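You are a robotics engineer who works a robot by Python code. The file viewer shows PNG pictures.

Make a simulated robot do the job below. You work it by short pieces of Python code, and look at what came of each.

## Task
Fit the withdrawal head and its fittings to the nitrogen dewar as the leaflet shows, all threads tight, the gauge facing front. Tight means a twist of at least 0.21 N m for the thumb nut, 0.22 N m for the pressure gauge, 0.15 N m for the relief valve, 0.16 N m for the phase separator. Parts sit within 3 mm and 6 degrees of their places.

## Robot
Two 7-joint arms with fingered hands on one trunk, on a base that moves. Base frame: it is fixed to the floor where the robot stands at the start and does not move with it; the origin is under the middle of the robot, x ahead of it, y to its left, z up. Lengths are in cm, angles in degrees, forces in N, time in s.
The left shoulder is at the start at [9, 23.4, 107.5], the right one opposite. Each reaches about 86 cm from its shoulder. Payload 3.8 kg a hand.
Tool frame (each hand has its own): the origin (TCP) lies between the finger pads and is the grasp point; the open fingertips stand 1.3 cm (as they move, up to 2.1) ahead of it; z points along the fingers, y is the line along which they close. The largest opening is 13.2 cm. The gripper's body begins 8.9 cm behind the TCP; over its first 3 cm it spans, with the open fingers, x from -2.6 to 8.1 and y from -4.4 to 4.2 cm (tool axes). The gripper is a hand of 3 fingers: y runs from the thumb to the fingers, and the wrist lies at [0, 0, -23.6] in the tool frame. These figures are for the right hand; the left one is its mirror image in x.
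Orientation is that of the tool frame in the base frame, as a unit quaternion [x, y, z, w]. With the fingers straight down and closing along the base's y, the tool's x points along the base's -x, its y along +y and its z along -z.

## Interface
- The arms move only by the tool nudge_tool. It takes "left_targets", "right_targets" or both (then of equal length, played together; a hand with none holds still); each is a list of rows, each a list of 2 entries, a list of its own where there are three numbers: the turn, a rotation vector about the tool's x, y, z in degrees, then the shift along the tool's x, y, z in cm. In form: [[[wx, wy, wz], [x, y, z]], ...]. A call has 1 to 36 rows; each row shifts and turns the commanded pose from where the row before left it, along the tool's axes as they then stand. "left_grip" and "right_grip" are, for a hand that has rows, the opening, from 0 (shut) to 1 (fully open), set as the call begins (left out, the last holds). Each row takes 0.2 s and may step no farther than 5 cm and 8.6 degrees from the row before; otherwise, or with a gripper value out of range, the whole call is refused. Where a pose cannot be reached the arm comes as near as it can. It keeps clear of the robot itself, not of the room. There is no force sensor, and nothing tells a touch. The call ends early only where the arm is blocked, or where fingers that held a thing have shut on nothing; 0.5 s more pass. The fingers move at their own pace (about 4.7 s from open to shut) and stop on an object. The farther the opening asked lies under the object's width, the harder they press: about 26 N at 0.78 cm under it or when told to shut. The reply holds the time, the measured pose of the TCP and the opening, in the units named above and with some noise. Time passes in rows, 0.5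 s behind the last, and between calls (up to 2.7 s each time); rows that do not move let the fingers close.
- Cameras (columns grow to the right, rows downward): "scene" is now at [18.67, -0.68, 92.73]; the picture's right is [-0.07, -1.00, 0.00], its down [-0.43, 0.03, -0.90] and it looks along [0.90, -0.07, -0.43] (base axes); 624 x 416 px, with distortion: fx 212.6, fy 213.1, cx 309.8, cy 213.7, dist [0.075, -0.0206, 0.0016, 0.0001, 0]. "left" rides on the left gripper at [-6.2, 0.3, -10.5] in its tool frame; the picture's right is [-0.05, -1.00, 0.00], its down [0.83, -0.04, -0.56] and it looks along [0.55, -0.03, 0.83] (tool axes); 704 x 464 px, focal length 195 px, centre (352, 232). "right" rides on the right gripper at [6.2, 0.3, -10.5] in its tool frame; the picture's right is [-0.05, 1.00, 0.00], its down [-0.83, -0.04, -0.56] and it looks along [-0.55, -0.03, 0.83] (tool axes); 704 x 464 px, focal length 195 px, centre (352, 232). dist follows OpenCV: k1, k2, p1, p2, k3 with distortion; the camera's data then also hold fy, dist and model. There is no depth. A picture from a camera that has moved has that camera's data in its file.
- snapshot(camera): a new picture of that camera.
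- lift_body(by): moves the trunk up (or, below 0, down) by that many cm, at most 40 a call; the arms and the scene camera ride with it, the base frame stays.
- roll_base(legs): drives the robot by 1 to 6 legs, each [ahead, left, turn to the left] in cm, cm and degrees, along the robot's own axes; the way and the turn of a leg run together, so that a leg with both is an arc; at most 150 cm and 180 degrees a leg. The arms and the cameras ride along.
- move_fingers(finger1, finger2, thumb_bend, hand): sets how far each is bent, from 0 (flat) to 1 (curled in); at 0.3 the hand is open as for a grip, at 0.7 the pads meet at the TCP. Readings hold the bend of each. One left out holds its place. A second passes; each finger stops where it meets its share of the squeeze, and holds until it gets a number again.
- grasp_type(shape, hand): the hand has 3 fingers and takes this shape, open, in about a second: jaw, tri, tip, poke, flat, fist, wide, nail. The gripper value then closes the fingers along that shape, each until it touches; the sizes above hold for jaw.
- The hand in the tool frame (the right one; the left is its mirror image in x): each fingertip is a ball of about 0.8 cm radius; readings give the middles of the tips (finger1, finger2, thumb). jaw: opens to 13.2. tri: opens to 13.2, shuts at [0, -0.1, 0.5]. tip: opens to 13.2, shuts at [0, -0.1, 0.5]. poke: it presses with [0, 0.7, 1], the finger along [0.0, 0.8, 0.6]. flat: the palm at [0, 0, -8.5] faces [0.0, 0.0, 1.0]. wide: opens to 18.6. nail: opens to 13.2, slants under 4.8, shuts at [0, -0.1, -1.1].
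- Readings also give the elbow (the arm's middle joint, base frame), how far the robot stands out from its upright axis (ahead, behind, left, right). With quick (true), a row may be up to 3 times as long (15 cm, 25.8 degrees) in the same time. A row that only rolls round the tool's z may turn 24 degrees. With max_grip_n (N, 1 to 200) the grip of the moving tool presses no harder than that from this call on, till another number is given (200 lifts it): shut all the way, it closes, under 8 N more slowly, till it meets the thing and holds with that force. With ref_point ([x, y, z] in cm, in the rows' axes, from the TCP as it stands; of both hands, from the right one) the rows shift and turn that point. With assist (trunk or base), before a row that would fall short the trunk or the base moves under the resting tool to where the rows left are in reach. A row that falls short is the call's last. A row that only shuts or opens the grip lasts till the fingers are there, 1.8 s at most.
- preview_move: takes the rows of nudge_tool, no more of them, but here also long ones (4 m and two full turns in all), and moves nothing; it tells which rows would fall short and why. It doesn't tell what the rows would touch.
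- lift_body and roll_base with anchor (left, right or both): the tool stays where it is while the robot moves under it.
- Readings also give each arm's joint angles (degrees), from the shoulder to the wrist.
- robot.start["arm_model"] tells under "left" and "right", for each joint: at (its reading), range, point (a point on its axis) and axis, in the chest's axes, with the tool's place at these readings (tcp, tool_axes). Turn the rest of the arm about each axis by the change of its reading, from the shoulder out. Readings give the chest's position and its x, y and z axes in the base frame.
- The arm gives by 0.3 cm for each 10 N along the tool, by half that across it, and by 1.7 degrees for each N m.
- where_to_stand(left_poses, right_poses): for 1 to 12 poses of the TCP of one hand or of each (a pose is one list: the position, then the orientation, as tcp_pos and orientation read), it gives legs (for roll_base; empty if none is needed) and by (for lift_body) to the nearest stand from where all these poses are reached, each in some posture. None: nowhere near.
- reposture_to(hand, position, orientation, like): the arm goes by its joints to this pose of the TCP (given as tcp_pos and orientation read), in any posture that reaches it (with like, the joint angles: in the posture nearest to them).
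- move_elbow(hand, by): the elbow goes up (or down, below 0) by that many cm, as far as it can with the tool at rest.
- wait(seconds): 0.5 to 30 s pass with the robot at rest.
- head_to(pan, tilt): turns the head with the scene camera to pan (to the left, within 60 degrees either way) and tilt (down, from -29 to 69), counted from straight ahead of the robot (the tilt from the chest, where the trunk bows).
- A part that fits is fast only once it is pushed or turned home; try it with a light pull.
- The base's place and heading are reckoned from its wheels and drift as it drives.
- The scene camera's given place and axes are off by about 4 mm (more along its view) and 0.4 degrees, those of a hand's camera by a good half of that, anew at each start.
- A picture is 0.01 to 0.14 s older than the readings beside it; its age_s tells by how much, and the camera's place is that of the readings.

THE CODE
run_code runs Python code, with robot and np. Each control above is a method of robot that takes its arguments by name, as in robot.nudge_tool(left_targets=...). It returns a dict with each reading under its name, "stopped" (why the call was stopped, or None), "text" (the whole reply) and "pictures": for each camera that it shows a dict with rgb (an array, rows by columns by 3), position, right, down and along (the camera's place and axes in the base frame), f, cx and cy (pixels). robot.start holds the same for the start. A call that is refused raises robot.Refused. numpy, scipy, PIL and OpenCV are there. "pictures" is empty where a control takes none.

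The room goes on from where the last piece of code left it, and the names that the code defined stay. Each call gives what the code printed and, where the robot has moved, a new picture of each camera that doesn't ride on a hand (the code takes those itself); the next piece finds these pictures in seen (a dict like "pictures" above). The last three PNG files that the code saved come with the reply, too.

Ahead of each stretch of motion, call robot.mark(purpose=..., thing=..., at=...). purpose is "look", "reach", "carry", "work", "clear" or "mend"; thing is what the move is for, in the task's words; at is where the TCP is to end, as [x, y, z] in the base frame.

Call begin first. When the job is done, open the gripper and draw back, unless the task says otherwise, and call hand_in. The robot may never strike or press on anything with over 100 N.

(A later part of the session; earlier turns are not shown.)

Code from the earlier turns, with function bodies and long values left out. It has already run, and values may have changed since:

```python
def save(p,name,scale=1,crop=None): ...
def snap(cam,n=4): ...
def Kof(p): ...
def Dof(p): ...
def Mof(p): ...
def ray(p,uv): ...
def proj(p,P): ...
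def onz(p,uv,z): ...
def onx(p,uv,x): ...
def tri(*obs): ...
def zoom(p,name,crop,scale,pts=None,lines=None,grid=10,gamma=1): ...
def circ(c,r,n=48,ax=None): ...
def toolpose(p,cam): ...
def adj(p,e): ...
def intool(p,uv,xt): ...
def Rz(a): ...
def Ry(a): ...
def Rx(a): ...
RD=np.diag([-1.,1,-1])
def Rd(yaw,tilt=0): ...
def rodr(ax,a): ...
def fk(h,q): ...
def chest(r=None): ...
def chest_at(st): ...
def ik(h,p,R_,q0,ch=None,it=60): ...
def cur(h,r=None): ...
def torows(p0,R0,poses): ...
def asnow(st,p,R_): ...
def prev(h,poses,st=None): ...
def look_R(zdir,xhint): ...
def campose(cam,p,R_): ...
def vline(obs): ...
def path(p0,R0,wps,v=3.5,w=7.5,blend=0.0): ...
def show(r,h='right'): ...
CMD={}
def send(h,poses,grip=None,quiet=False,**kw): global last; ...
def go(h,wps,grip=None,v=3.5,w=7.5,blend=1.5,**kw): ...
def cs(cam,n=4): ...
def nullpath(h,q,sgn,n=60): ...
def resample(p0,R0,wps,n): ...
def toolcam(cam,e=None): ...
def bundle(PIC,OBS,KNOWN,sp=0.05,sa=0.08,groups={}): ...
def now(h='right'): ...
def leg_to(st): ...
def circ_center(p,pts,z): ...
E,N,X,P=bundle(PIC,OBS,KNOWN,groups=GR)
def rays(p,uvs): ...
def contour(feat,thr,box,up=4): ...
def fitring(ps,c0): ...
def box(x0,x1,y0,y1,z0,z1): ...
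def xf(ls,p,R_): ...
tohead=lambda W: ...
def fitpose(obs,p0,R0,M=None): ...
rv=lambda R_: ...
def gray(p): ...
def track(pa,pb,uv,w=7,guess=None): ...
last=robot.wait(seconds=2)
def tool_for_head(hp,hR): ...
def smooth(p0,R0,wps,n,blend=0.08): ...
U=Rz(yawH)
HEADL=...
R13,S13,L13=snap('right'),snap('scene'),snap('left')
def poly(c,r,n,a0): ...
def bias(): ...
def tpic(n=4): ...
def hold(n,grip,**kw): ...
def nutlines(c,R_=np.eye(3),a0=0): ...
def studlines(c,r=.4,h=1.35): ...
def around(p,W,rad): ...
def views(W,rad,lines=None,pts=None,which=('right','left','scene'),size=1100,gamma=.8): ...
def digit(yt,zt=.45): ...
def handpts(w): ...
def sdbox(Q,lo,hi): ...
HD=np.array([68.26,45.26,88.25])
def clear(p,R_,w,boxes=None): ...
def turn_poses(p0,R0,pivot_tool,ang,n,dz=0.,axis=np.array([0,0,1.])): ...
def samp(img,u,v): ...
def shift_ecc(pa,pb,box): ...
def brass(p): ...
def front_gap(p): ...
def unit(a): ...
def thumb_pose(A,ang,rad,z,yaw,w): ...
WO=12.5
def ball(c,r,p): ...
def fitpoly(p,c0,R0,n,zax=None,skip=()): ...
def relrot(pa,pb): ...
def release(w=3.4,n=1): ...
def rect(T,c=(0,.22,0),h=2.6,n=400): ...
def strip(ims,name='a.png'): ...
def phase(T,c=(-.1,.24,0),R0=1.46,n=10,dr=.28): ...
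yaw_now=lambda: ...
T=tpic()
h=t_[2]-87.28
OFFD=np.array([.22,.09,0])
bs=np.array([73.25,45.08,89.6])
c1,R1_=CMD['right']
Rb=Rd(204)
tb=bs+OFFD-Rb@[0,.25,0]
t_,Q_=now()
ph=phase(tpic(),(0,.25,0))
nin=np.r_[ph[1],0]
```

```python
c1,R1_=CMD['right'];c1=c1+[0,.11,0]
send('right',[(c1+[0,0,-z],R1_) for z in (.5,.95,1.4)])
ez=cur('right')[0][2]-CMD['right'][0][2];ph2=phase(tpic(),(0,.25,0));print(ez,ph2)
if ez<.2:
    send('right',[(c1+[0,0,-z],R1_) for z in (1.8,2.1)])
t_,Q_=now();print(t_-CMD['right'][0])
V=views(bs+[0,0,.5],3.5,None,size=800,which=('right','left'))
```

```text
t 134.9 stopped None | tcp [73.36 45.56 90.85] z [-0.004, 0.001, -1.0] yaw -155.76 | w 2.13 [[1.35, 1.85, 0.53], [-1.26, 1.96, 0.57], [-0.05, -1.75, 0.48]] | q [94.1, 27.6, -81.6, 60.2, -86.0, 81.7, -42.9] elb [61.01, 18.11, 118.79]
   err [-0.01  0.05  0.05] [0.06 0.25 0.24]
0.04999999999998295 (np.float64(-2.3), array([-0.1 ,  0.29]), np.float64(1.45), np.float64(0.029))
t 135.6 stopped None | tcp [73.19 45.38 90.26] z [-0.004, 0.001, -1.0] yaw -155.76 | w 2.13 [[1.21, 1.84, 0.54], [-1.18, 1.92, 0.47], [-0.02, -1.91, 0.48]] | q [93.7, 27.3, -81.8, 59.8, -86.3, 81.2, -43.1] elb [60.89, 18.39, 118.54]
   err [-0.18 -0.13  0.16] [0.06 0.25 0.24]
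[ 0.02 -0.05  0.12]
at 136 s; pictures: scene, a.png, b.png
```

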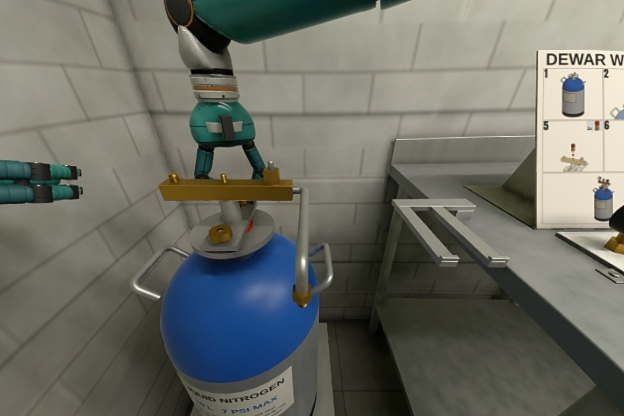

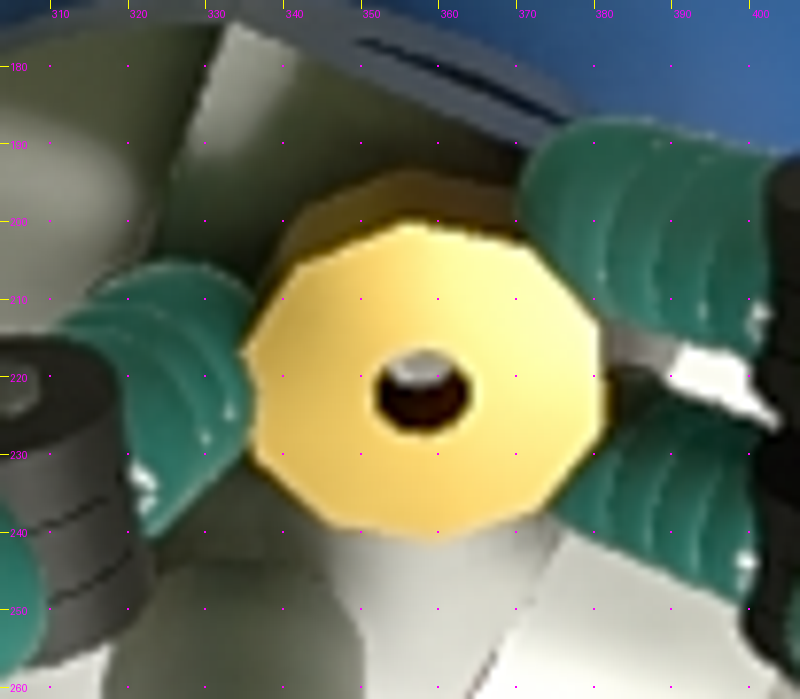

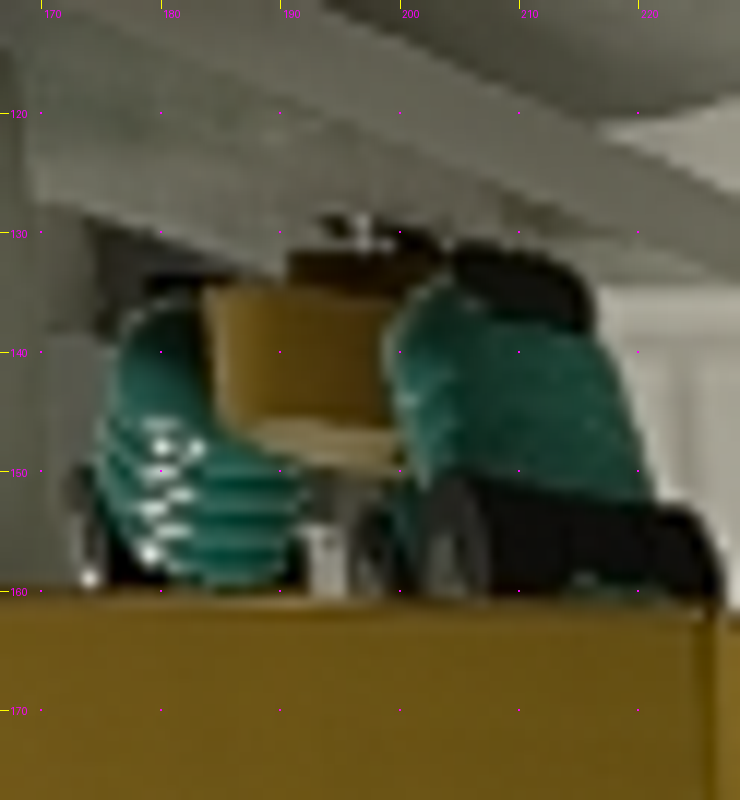

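```python
robot.mark(purpose='work',thing='second thumb nut',at=[73.2,45.1,89.9])
nin=np.array([-.1,.27,0]);c1,R1_=CMD['right']
send('right',turn_poses(c1+[0,0,-.12],R1_,nin,-42,5),quick=True)
Ab=CMD['right'][0]+CMD['right'][1]@nin;print('axis',Ab)
YB=212;n=18;poses=[];cl=[]
for i in range(1,n+1):
    w=min(WO,2.05+2.8*(.2*i+.1));u=np.clip((i-1)/(n-1),0,1)
    if i==n:w=WO
    poses.append(thumb_pose(Ab,70-10*u,min(2.8,2.0+.2*i),89.8-.1*u,162+(YB-162)*min(1,u*1.3),w));cl.append(min(clear(poses[-1][0]-OFFD,poses[-1][1],np.clip(w+d,2,WO)) for d in (-.6,.6)))
print(np.round(cl,2),min(clear(*thumb_pose(bs,a,2.2,89.4,YB,WO),WO) for a in range(0,360,15)))
```

```text
t 137.0 stopped None | tcp [73.46 45.41 90.28] z [0.002, -0.002, -1.0] yaw -197.72 | w 2.13 [[1.21, 1.84, 0.54], [-1.18, 1.92, 0.47], [0.01, -1.84, 0.44]] | q [94.0, 27.1, -82.5, 59.2, -85.9, 80.9, -1.6] elb [61.1, 18.68, 118.56]
   err [-0.11 -0.04  0.3 ] [-0.13 -0.1   0.28]
axis [73.39 45.22 89.98]
[0.26 0.71 1.23 1.77 2.35 2.95 3.45 3.41 3.39 3.4  3.45 3.52 3.57 3.62 3.73 3.84 3.97 4.13] 0.4933054823385776
at 137 s; pictures: scene
```

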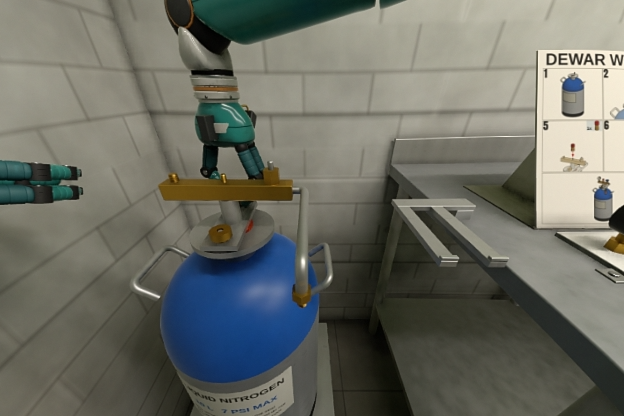

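```python
send('right',poses,grip=WO/13.2,max_grip_n=200)
T=tpic();hz=-.15;ph=phase(T,np.r_[(CMD['right'][1].T@(Ab-CMD['right'][0]))[:2],hz]);print(ph,CMD['right'][1].T@(Ab-CMD['right'][0]))
LB0=cs('left')
ang=52.;poses=[thumb_pose(Ab,ang,2.2,89.68,YB,WO)]
for i in range(30):
    ang-=24;poses.append(thumb_pose(Ab,ang,1.76,89.68-.16*i/30,YB,WO))
send('right',poses)
q=cs('left');print(track(LB0,q,(188,141),w=7)-(188,141),track(LB0,q,(228,128),w=6)-(228,128))
zoom(LB0,'a.png',(165,110,240,165),12,gamma=.7);zoom(q,'b.png',(165,110,240,165),12,gamma=.7);zoom(tpic(),'c.png',(200,170,330,290),6)
```

```text
t 141.0 stopped None | tcp [78.48 41.37 90.04] z [-0.008, -0.002, -1.0] yaw -148.06 | w 12.58 [[1.18, 7.0, 0.64], [-1.19, 7.08, 0.6], [-0.01, -7.12, 0.36]] | q [92.2, 28.9, -81.1, 50.6, -85.8, 82.0, -62.0] elb [61.4, 17.34, 117.87]
   err [-0.11 -0.2  -0.06] [-0.13  0.44 -0.06]
(np.float64(10.2), array([-2.46, -5.95]), np.float64(1.46), np.float64(0.035)) [-2.47 -5.86  0.12]
t 147.7 stopped None | tcp [78.14 40.78 89.79] z [-0.003, 0.003, -1.0] yaw -148.57 | w 12.54 [[1.18, 7.0, 0.64], [-1.19, 7.08, 0.6], [0.01, -7.35, 0.31]] | q [92.1, 31.2, -82.5, 54.5, -85.0, 80.4, -60.0] elb [61.71, 16.2, 117.97]
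   err [-0.13  0.25 -0.14] [ 0.19  0.17 -0.57]
[-0.73 -0.94] [-0.72 -0.17]
at 148 s; pictures: scene, a.png, b.png, c.png
```

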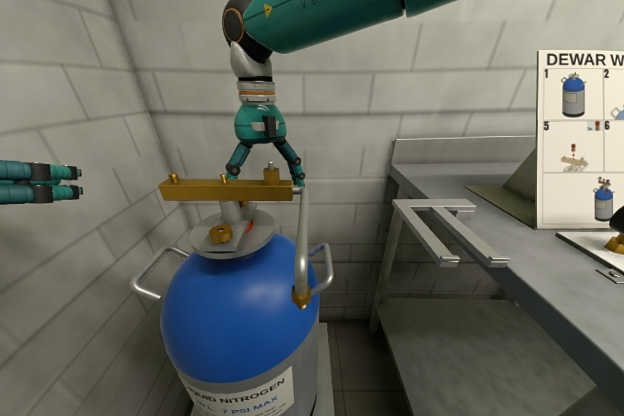

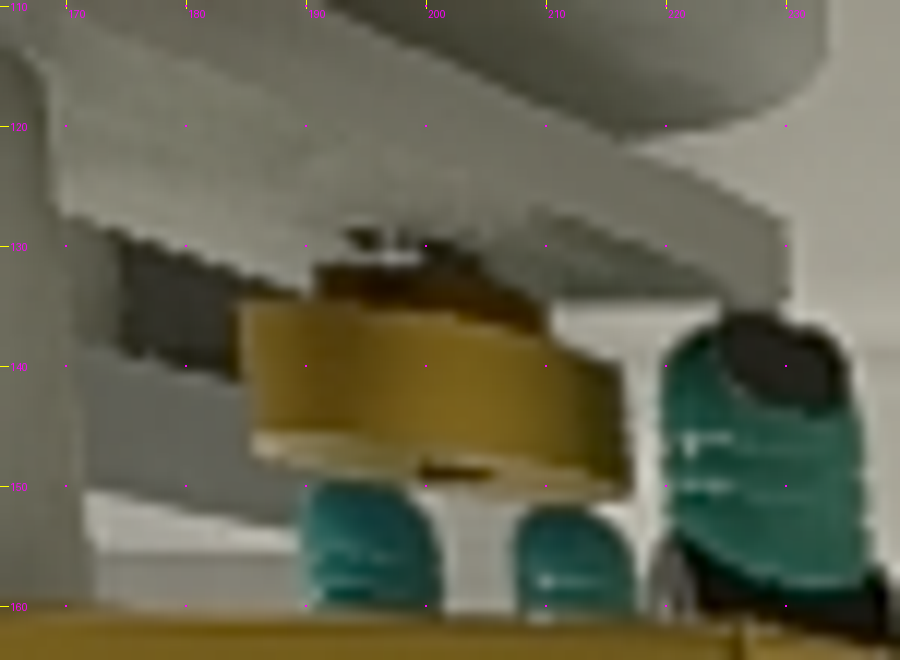

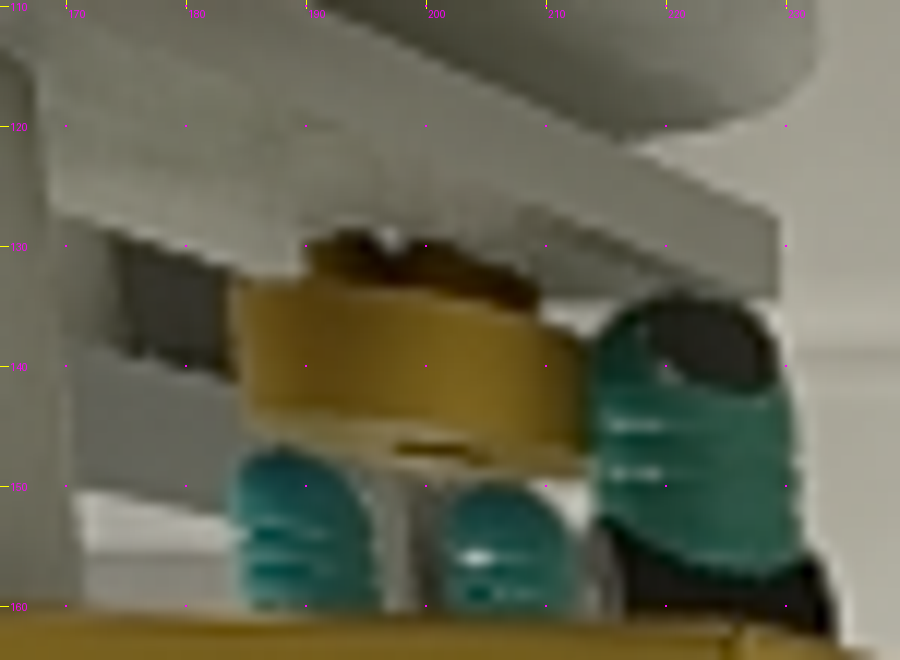

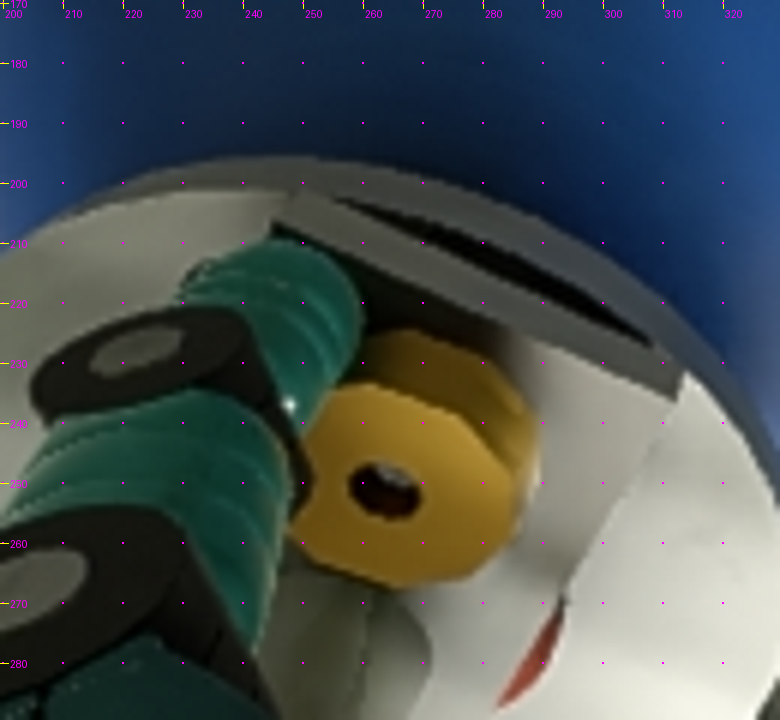

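```python
poses=[]
for i in range(30):
    ang-=24;poses.append(thumb_pose(Ab,ang,1.72,89.52-.06*i/30,YB,WO))
send('right',poses)
q=cs('left');s=cs('scene')
def headtilt(q,s): print('plateF',(track(L13,q,(33,50),w=6)-(33,50)).round(2),'plateB',(track(L13,q,(228,128),w=6)-(228,128)).round(2),'handle',(track(L13,q,(335,15),w=6)-(335,15)).round(2),'spout',(track(S13,s,(302,296))-track(S13,s,(152,297))-(150,-1)).round(2))
headtilt(q,s)
zoom(q,'b.png',(165,110,240,165),12,gamma=.7);zoom(tpic(),'c.png',(200,170,330,290),6)
```

```text
t 154.4 stopped None | tcp [78.09 40.86 89.88] z [-0.006, 0.007, -1.0] yaw -148.42 | w 12.66 [[1.18, 7.0, 0.64], [-1.19, 7.08, 0.6], [0.02, -7.34, 0.41]] | q [91.9, 31.4, -81.9, 55.0, -85.3, 80.7, -59.9] elb [61.81, 16.49, 117.78]
   err [-0.16  0.36  0.02] [ 0.38  0.35 -0.42]
plateF [-0.22 -1.71] plateB [-1.   1.2] handle [-0.21  0.56] spout [-0.03  4.55]
at 156 s; pictures: scene, b.png, c.png
```

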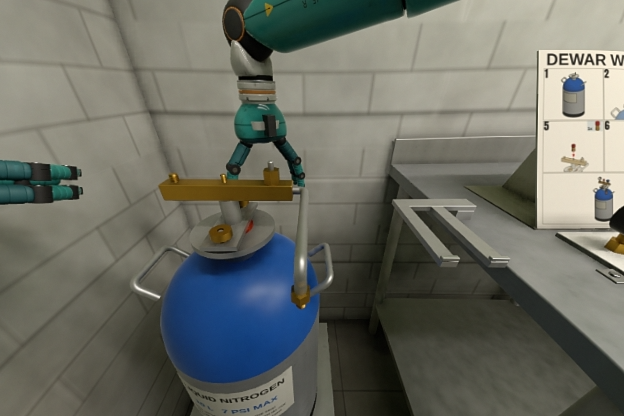

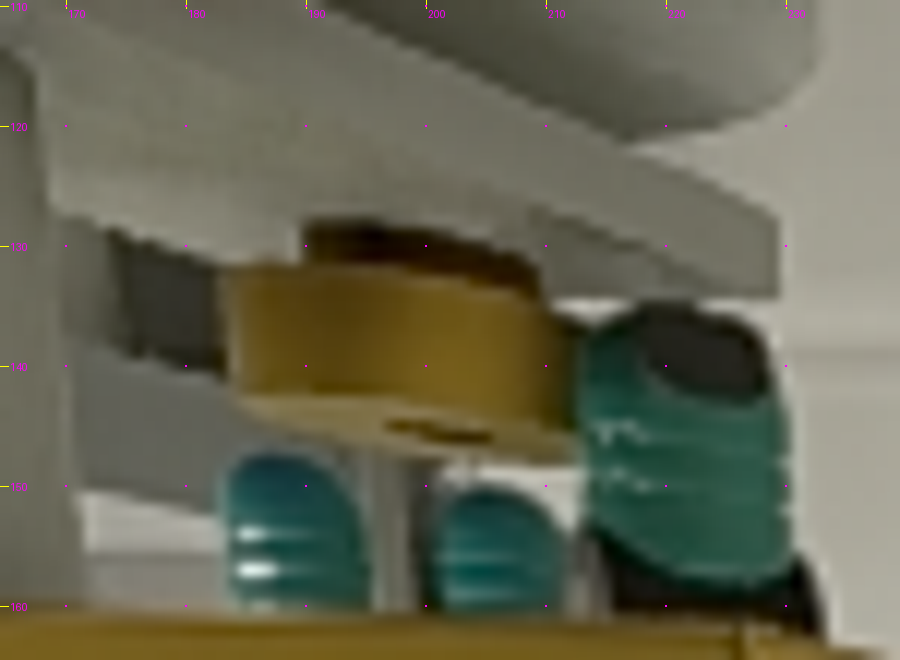

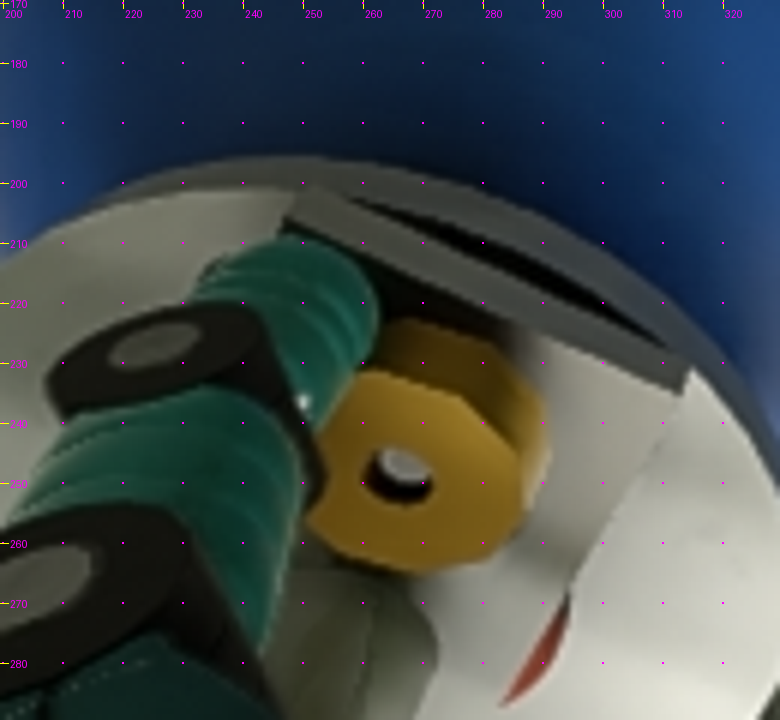

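```python
q=cs('left');s=cs('scene');headtilt(q,s)
zoom(q,'a.png',(0,20,290,230),5,gamma=.8);zoom(s,'b.png',(150,140,350,320),6,lines=xf(HEADL,HD,U));zoom(adj(S13,E['scene']),'c.png',(150,140,350,320),6,lines=xf(HEADL,HD,U))
```

```text
plateF [-0.19 -1.71] plateB [-1.    1.23] handle [-0.23  0.38] spout [-2.4   3.73]
at 156 s; pictures: a.png, b.png, c.png
```

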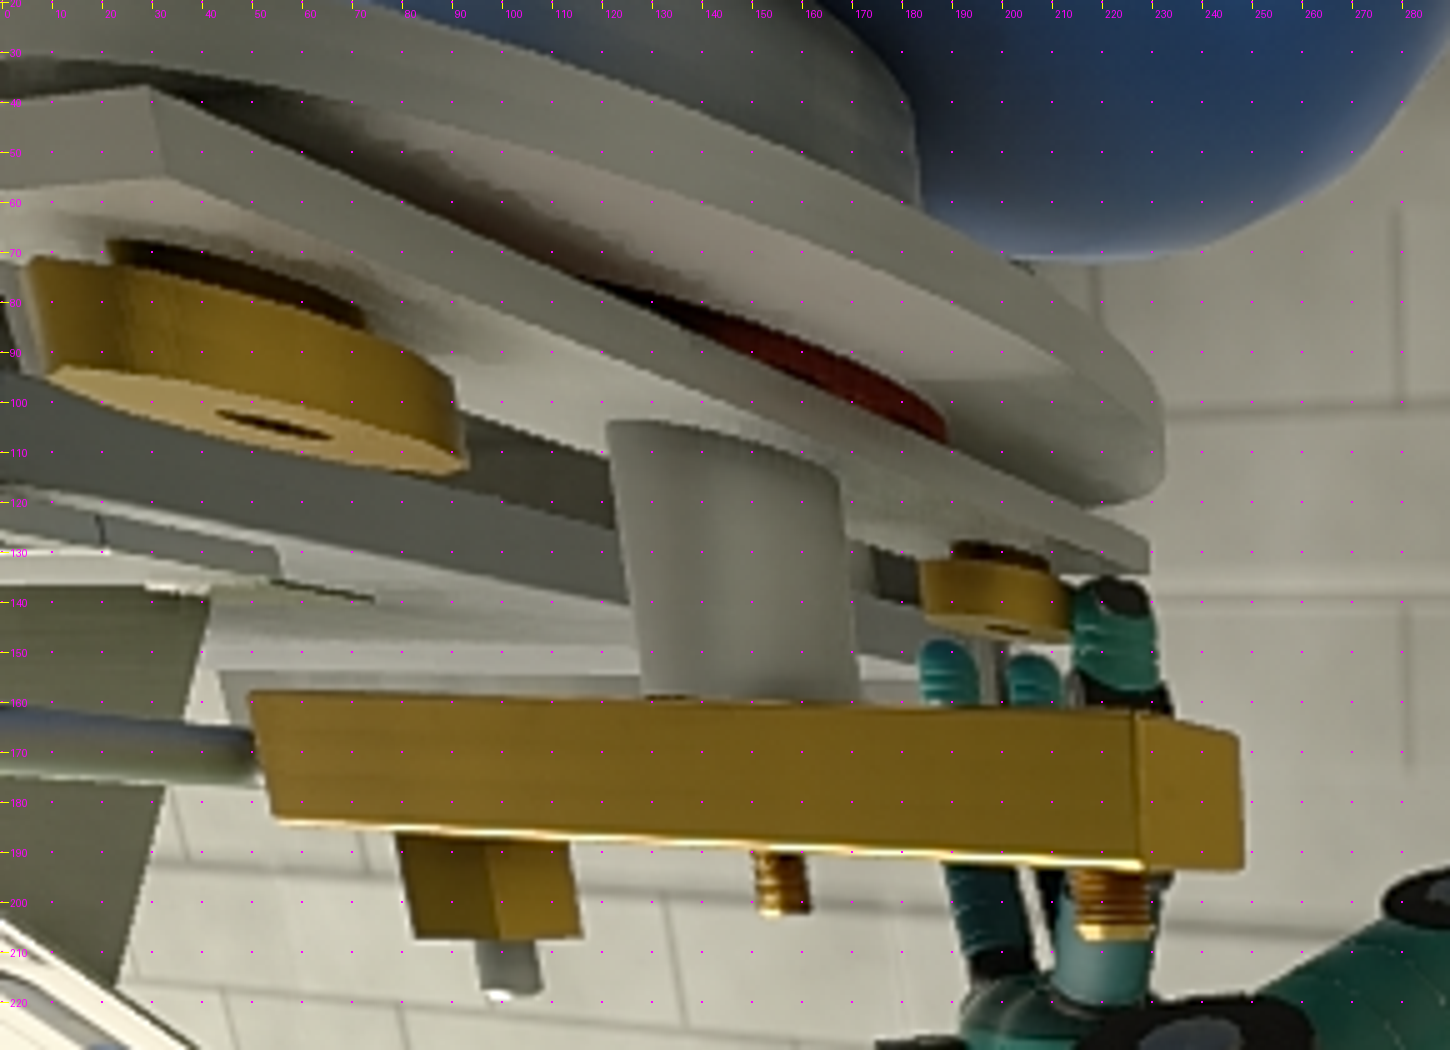

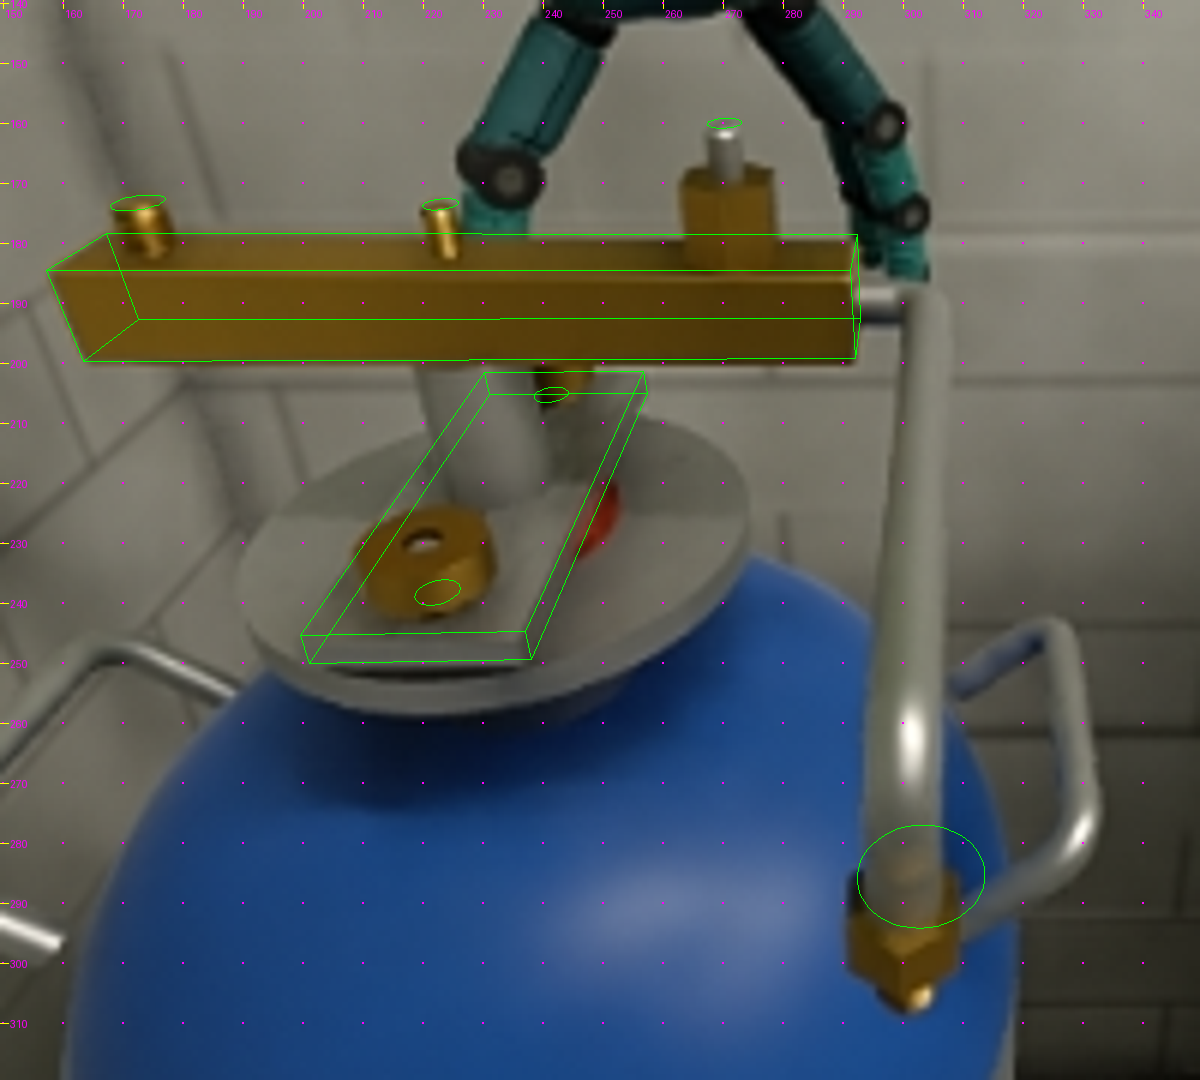

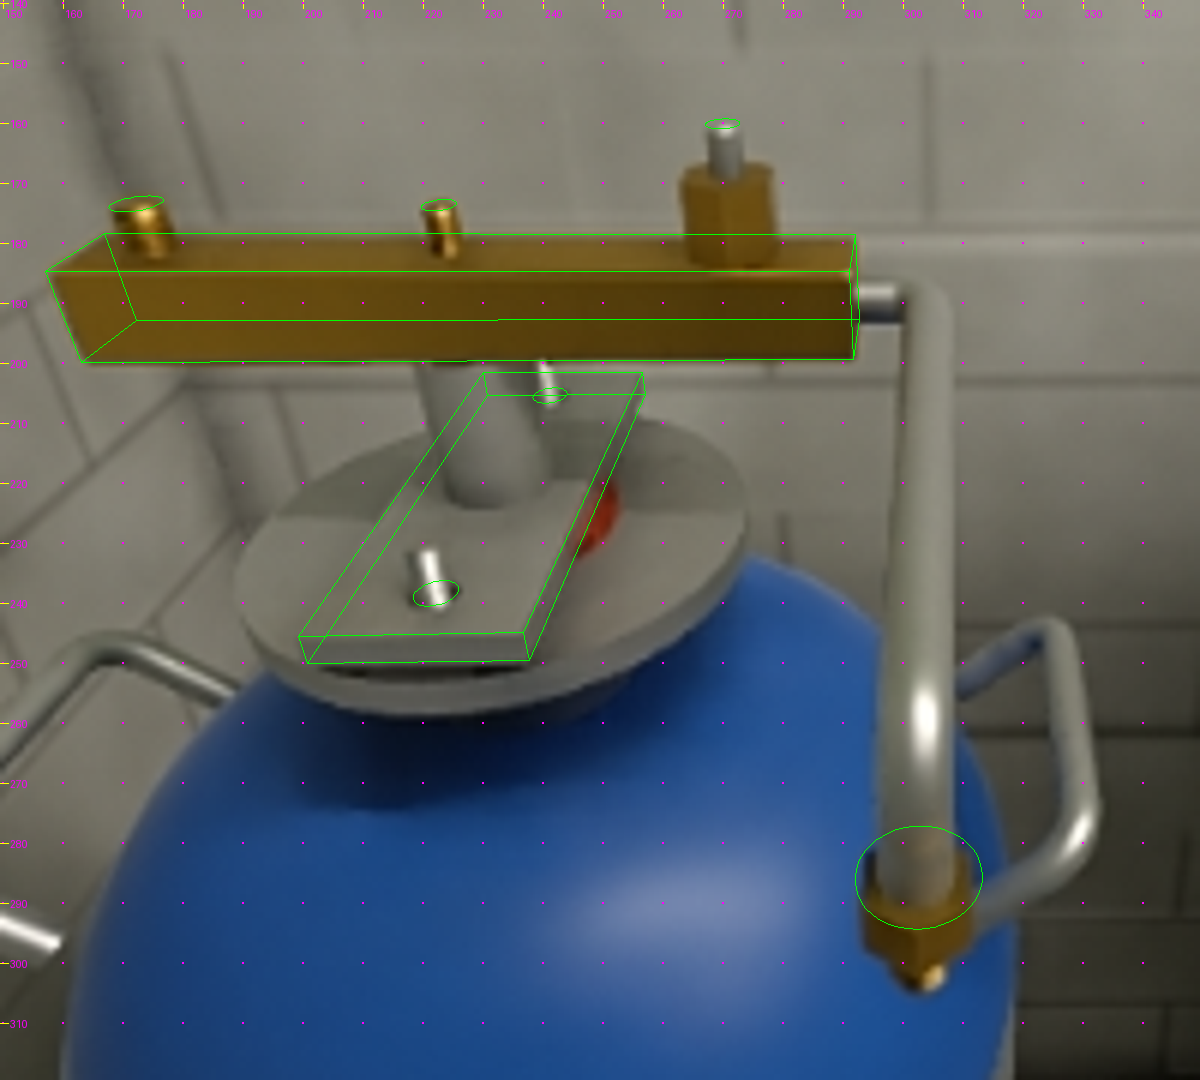

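```python
LB1=q
poses=[]
for i in range(15):
    ang-=24;poses.append(thumb_pose(Ab,ang,1.62,89.45,YB,WO))
send('right',poses)
q=cs('left');s=cs('scene');headtilt(q,s);print('nut',shift_ecc(LB1,q,(183,131,208,148)),'ref',shift_ecc(LB1,q,(170,40,300,75)))
zoom(q,'b.png',(165,110,240,165),12,gamma=.7);zoom(tpic(),'c.png',(200,170,330,290),6)
```

```text
t 159.2 stopped None | tcp [77.82 40.81 89.78] z [-0.006, 0.007, -1.0] yaw -148.42 | w 12.57 [[1.18, 7.0, 0.64], [-1.19, 7.08, 0.6], [0.01, -7.41, 0.34]] | q [91.8, 31.6, -81.7, 55.5, -85.5, 80.6, -59.5] elb [61.68, 16.14, 118.08]
   err [-0.36  0.39 -0.07] [ 0.38  0.35 -0.42]
plateF [ 1.24 -0.81] plateB [-1.   0.4] handle [-0.45  0.33] spout [-0.64  3.21]
nut [-0.19 -1.03] ref [ 0.01 -0.05]
at 160 s; pictures: scene, b.png, c.png
```

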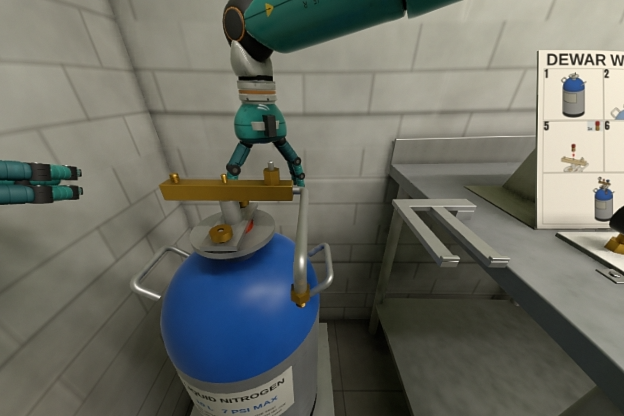

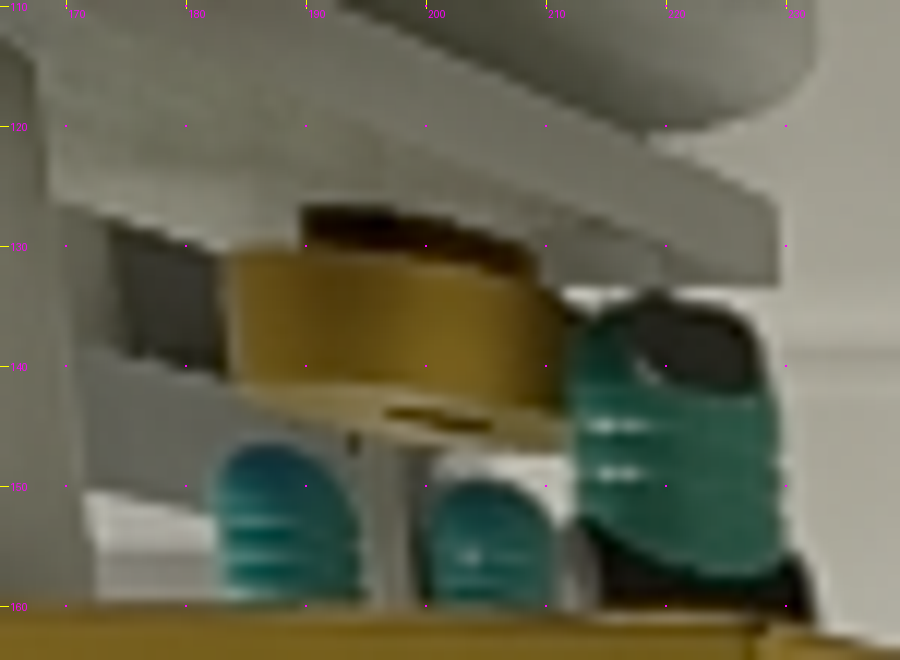

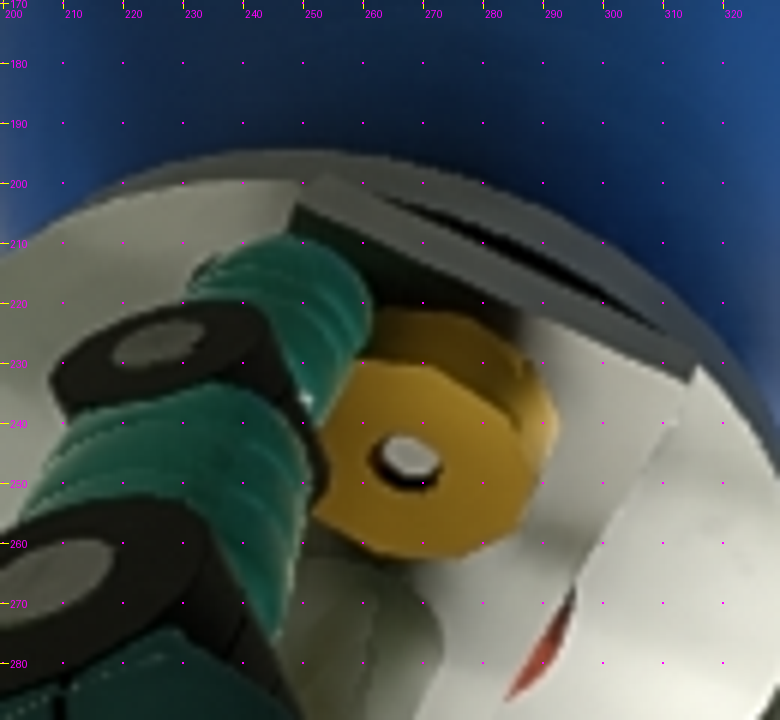

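```python
LB2=q
poses=[]
for i in range(15):
    ang-=24;poses.append(thumb_pose(Ab,ang,1.62,89.4,YB,WO))
send('right',poses)
q=cs('left');s=cs('scene');headtilt(q,s);print('nut',shift_ecc(LB2,q,(183,130,208,147)),'ref',shift_ecc(LB2,q,(170,40,300,75)))
zoom(q,'b.png',(165,110,240,165),12,gamma=.7);zoom(tpic(),'c.png',(200,170,330,290),6)
```

```text
t: 163.3
left_tcp_pos: [65.83, 64.93, 96.32]
left_orientation: [0.825, -0.099, 0.553, 0.067]
left_gripper_width: 1.64
left_shape: jaw
left_bend: [0.66, 0.66, 0.65]
left_fingertips: [[-1.21, 1.54, 0.47], [1.2, 1.51, 0.53], [0.0, -1.73, 0.39]]
left_joint angles: [23.0, 16.5, 3.4, 115.6, 42.1, -64.8, -108.3]
left_elbow: [20.05, 65.46, 88.63]
right_tcp_pos: [76.33, 39.12, 89.67]
right_orientation: [0.949, 0.315, -0.019, 0.004]
right_gripper_width: 12.72
right_shape: jaw
right_bend: [0.32, 0.33, 0.3]
right_fingertips: [[1.18, 7.0, 0.64], [-1.16, 7.01, 0.61], [0.01, -9.5, -0.83]]
right_joint angles: [90.9, 35.7, -81.7, 63.1, -85.4, 82.0, -61.4]
right_elbow: [61.92, 13.71, 118.12]
right joints allow a turn about the tool's z of: [230.0, -110.0]
trunk travel left (down, up): [-47.8, 0.3]
robot x, y, heading: [19.23, 30.86, 20.0]
stands out: [65.6, 28.0, 38.7, 37.7]
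chest position: [18.15, 30.34, 118.11]
chest axes: [[0.9297, 0.3404, -0.1408], [-0.344, 0.939, -0.0016], [0.1317, 0.0499, 0.99]]
head pan, tilt: [-22.1, 29.9]
stopped in row 14 (right hand): the arm was blocked; the commanded pose is now the measured one
t 163.3 stopped stopped in row 14 (right hand): the arm was blocked; the commanded pose is now the measured one | tcp [76.33 39.12 89.67] z [-0.034, -0.02, -0.999] yaw -143.28 | w 12.72 [[1.18, 7.0, 0.64], [-1.16, 7.01, 0.61], [0.01, -9.5, -0.83]] | q [90.9, 35.7, -81.7, 63.1, -85.4, 82.0, -61.4] elb [61.92, 13.71, 118.12]
   err [0. 0. 0.] [0. 0. 0.]
plateF [-7.05  1.11] plateB [-4.81  1.21] handle [-5.2   1.85] spout [2.35 4.81]
nut [-2.48  0.33] ref [-4.22  1.33]
at 163 s; pictures: scene, b.png, c.png
```

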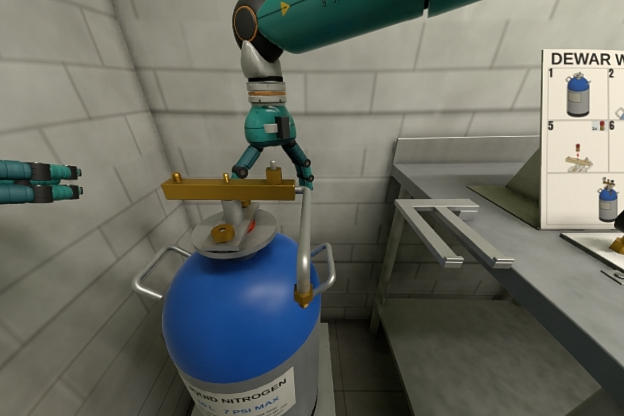

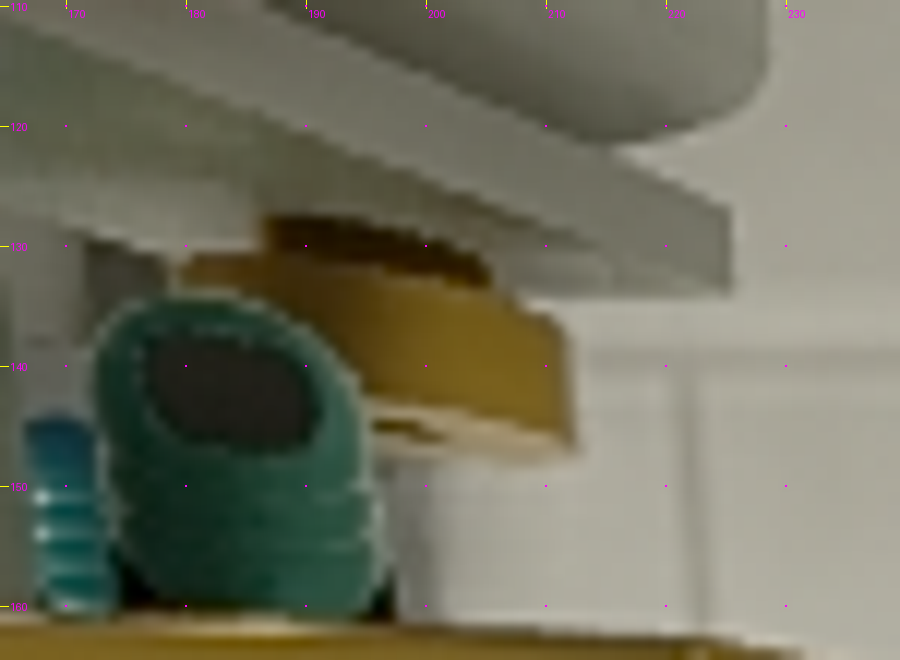

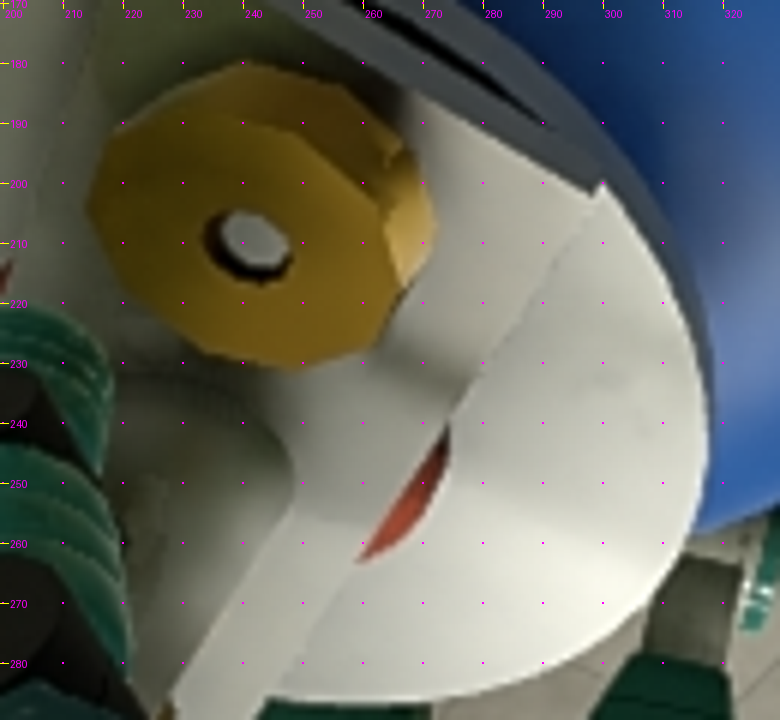

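```python
t_,Q_=now();print(t_,rv(Q_@RD.T))
th=t_+Q_@np.array(last['right_fingertips'][2]);print(th)
p=cs('right');zoom(p,'a.png',(60,120,400,400),4,gamma=.7,grid=20,lines=[ball(th,.85,p)]+xf(HEADL,HD,U)[:6])
q=cs('left');zoom(q,'b.png',(100,90,280,270),6,gamma=.7,lines=[ball(th,.85,q)])
s=cs('scene');zoom(s,'c.png',(180,100,330,250),7,gamma=.7,lines=[ball(th,.85,s)])
```

```text
[76.47 39.05 89.54] [  -2.85   -0.52 -143.06]
[70.8  46.66 90.43]
at 163 s; pictures: a.png, b.png, c.png
```

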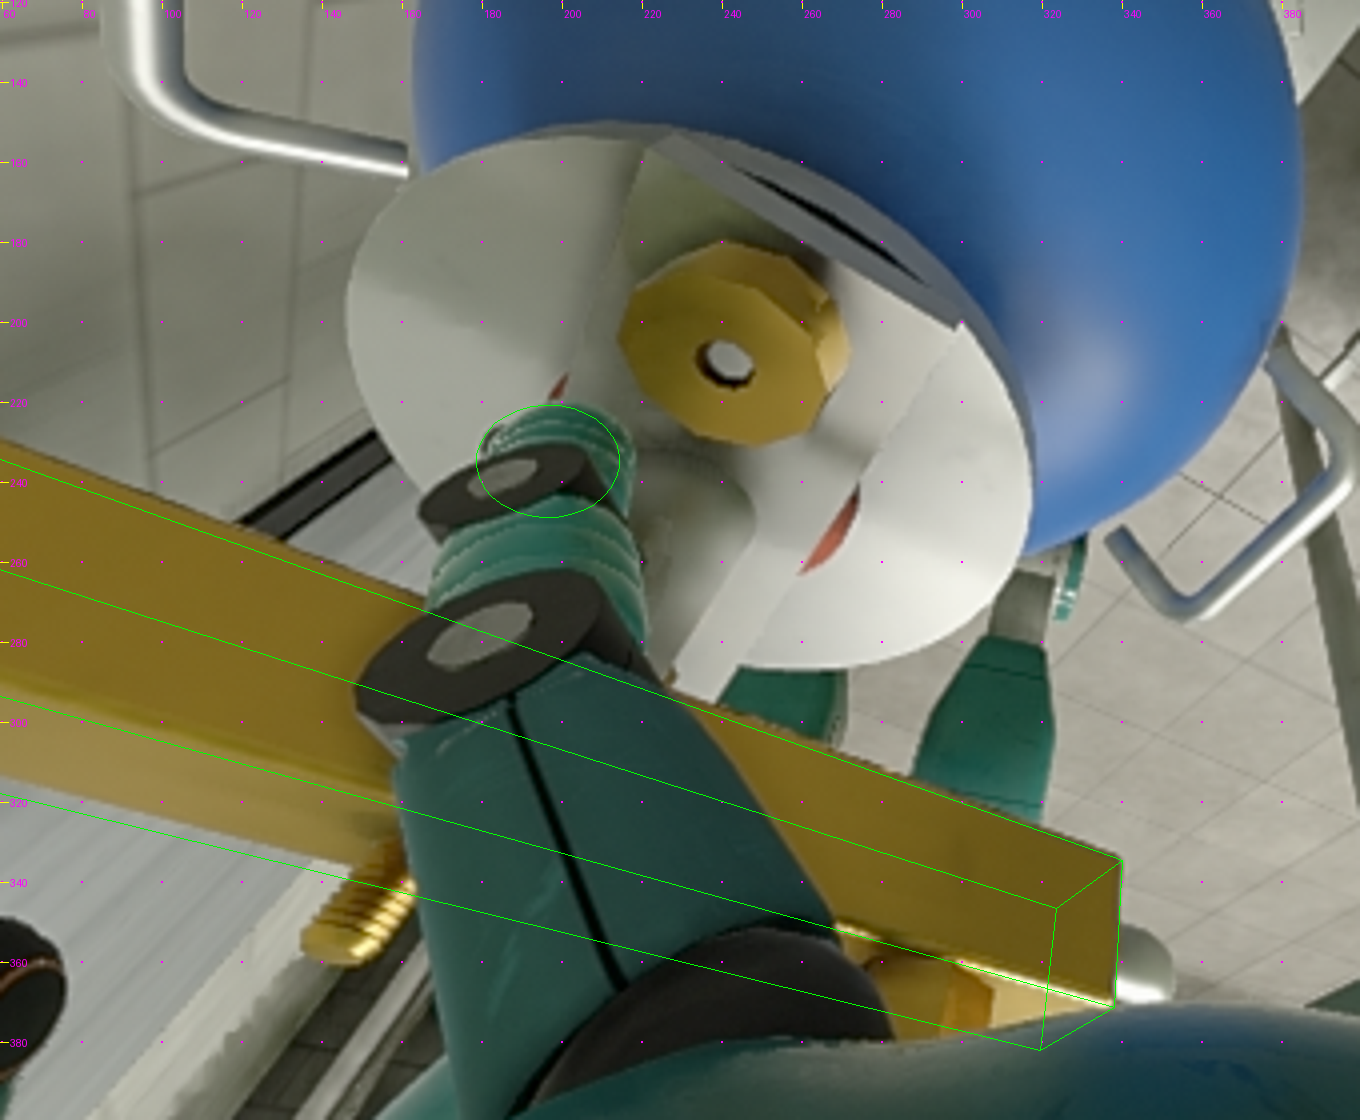

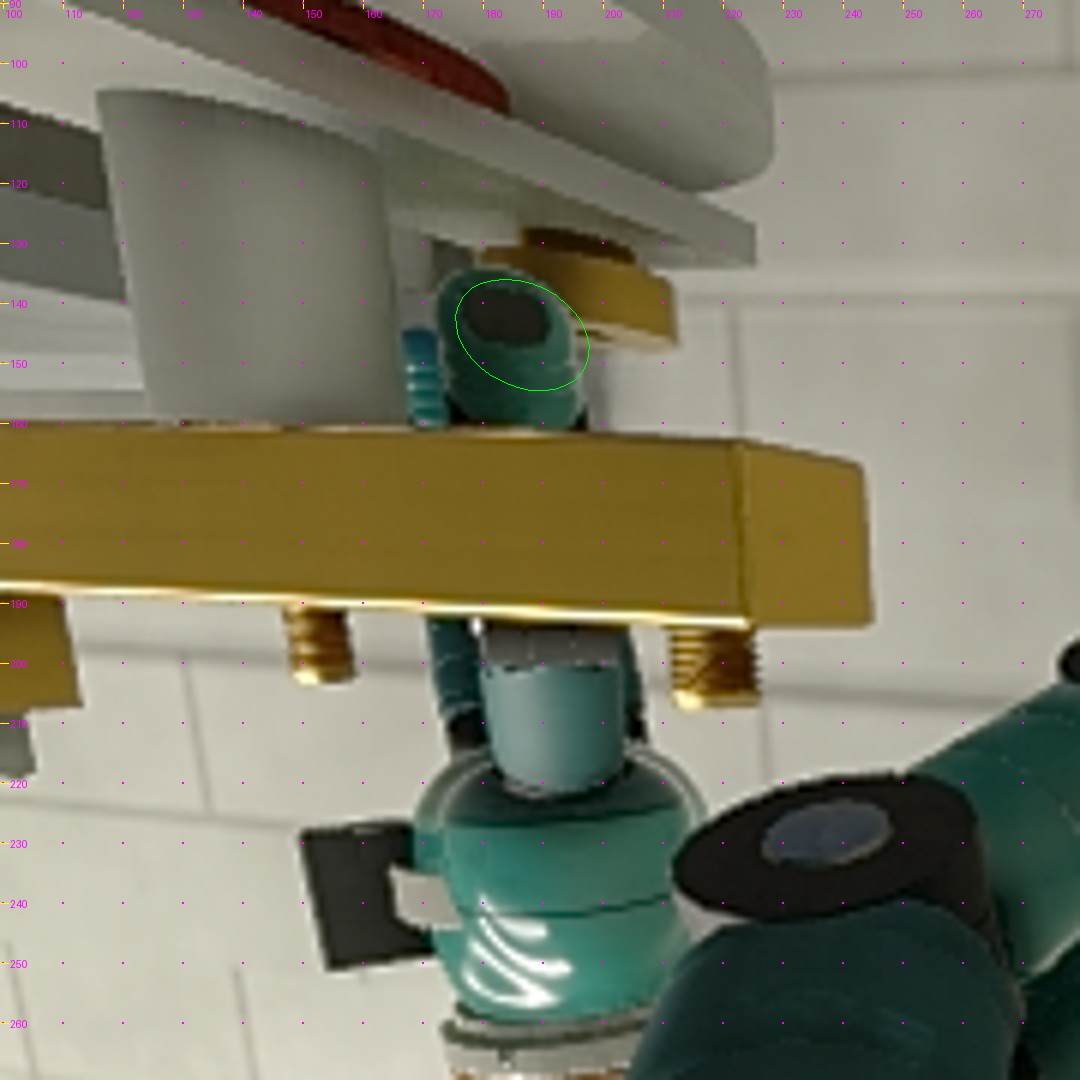

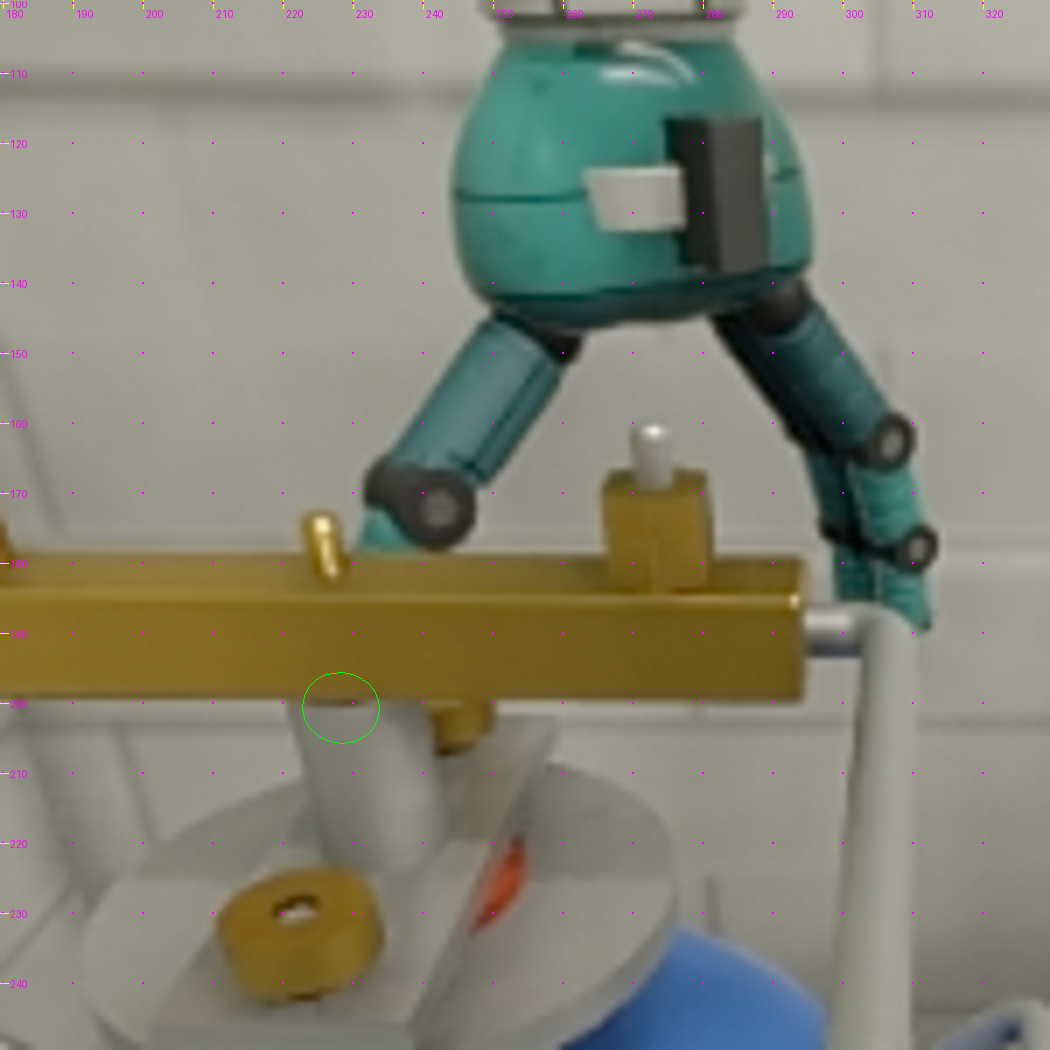

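```python
robot.mark(purpose='mend',thing='second thumb nut',at=[73.2,45.3,89.8])
last=robot.wait(seconds=1);show(last);print(last['robot x, y, heading'],last['right_bend'])
q=cs('left');s=cs('scene');headtilt(q,s);print('ref',shift_ecc(LB2,q,(170,40,300,75)),now()[0])
```

```text
t 164.3 stopped None | tcp [75.63 39.15 89.93] z [-0.039, -0.009, -0.999] yaw -143.76 | w 12.5 [[1.18, 7.0, 0.64], [-1.16, 7.01, 0.61], [0.01, -7.43, 0.29]] | q [90.9, 35.6, -81.5, 63.5, -84.9, 81.9, -60.6] elb [62.16, 13.57, 118.25]
[19.51, 30.53, 20.1] [0.32, 0.33, 0.32]
plateF [5.81 0.99] plateB [0.08 0.41] handle [0.41 0.86] spout [-1.62  2.04]
ref [1.06 0.19] [75.83 38.41 89.74]
at 165 s; pictures: scene
```

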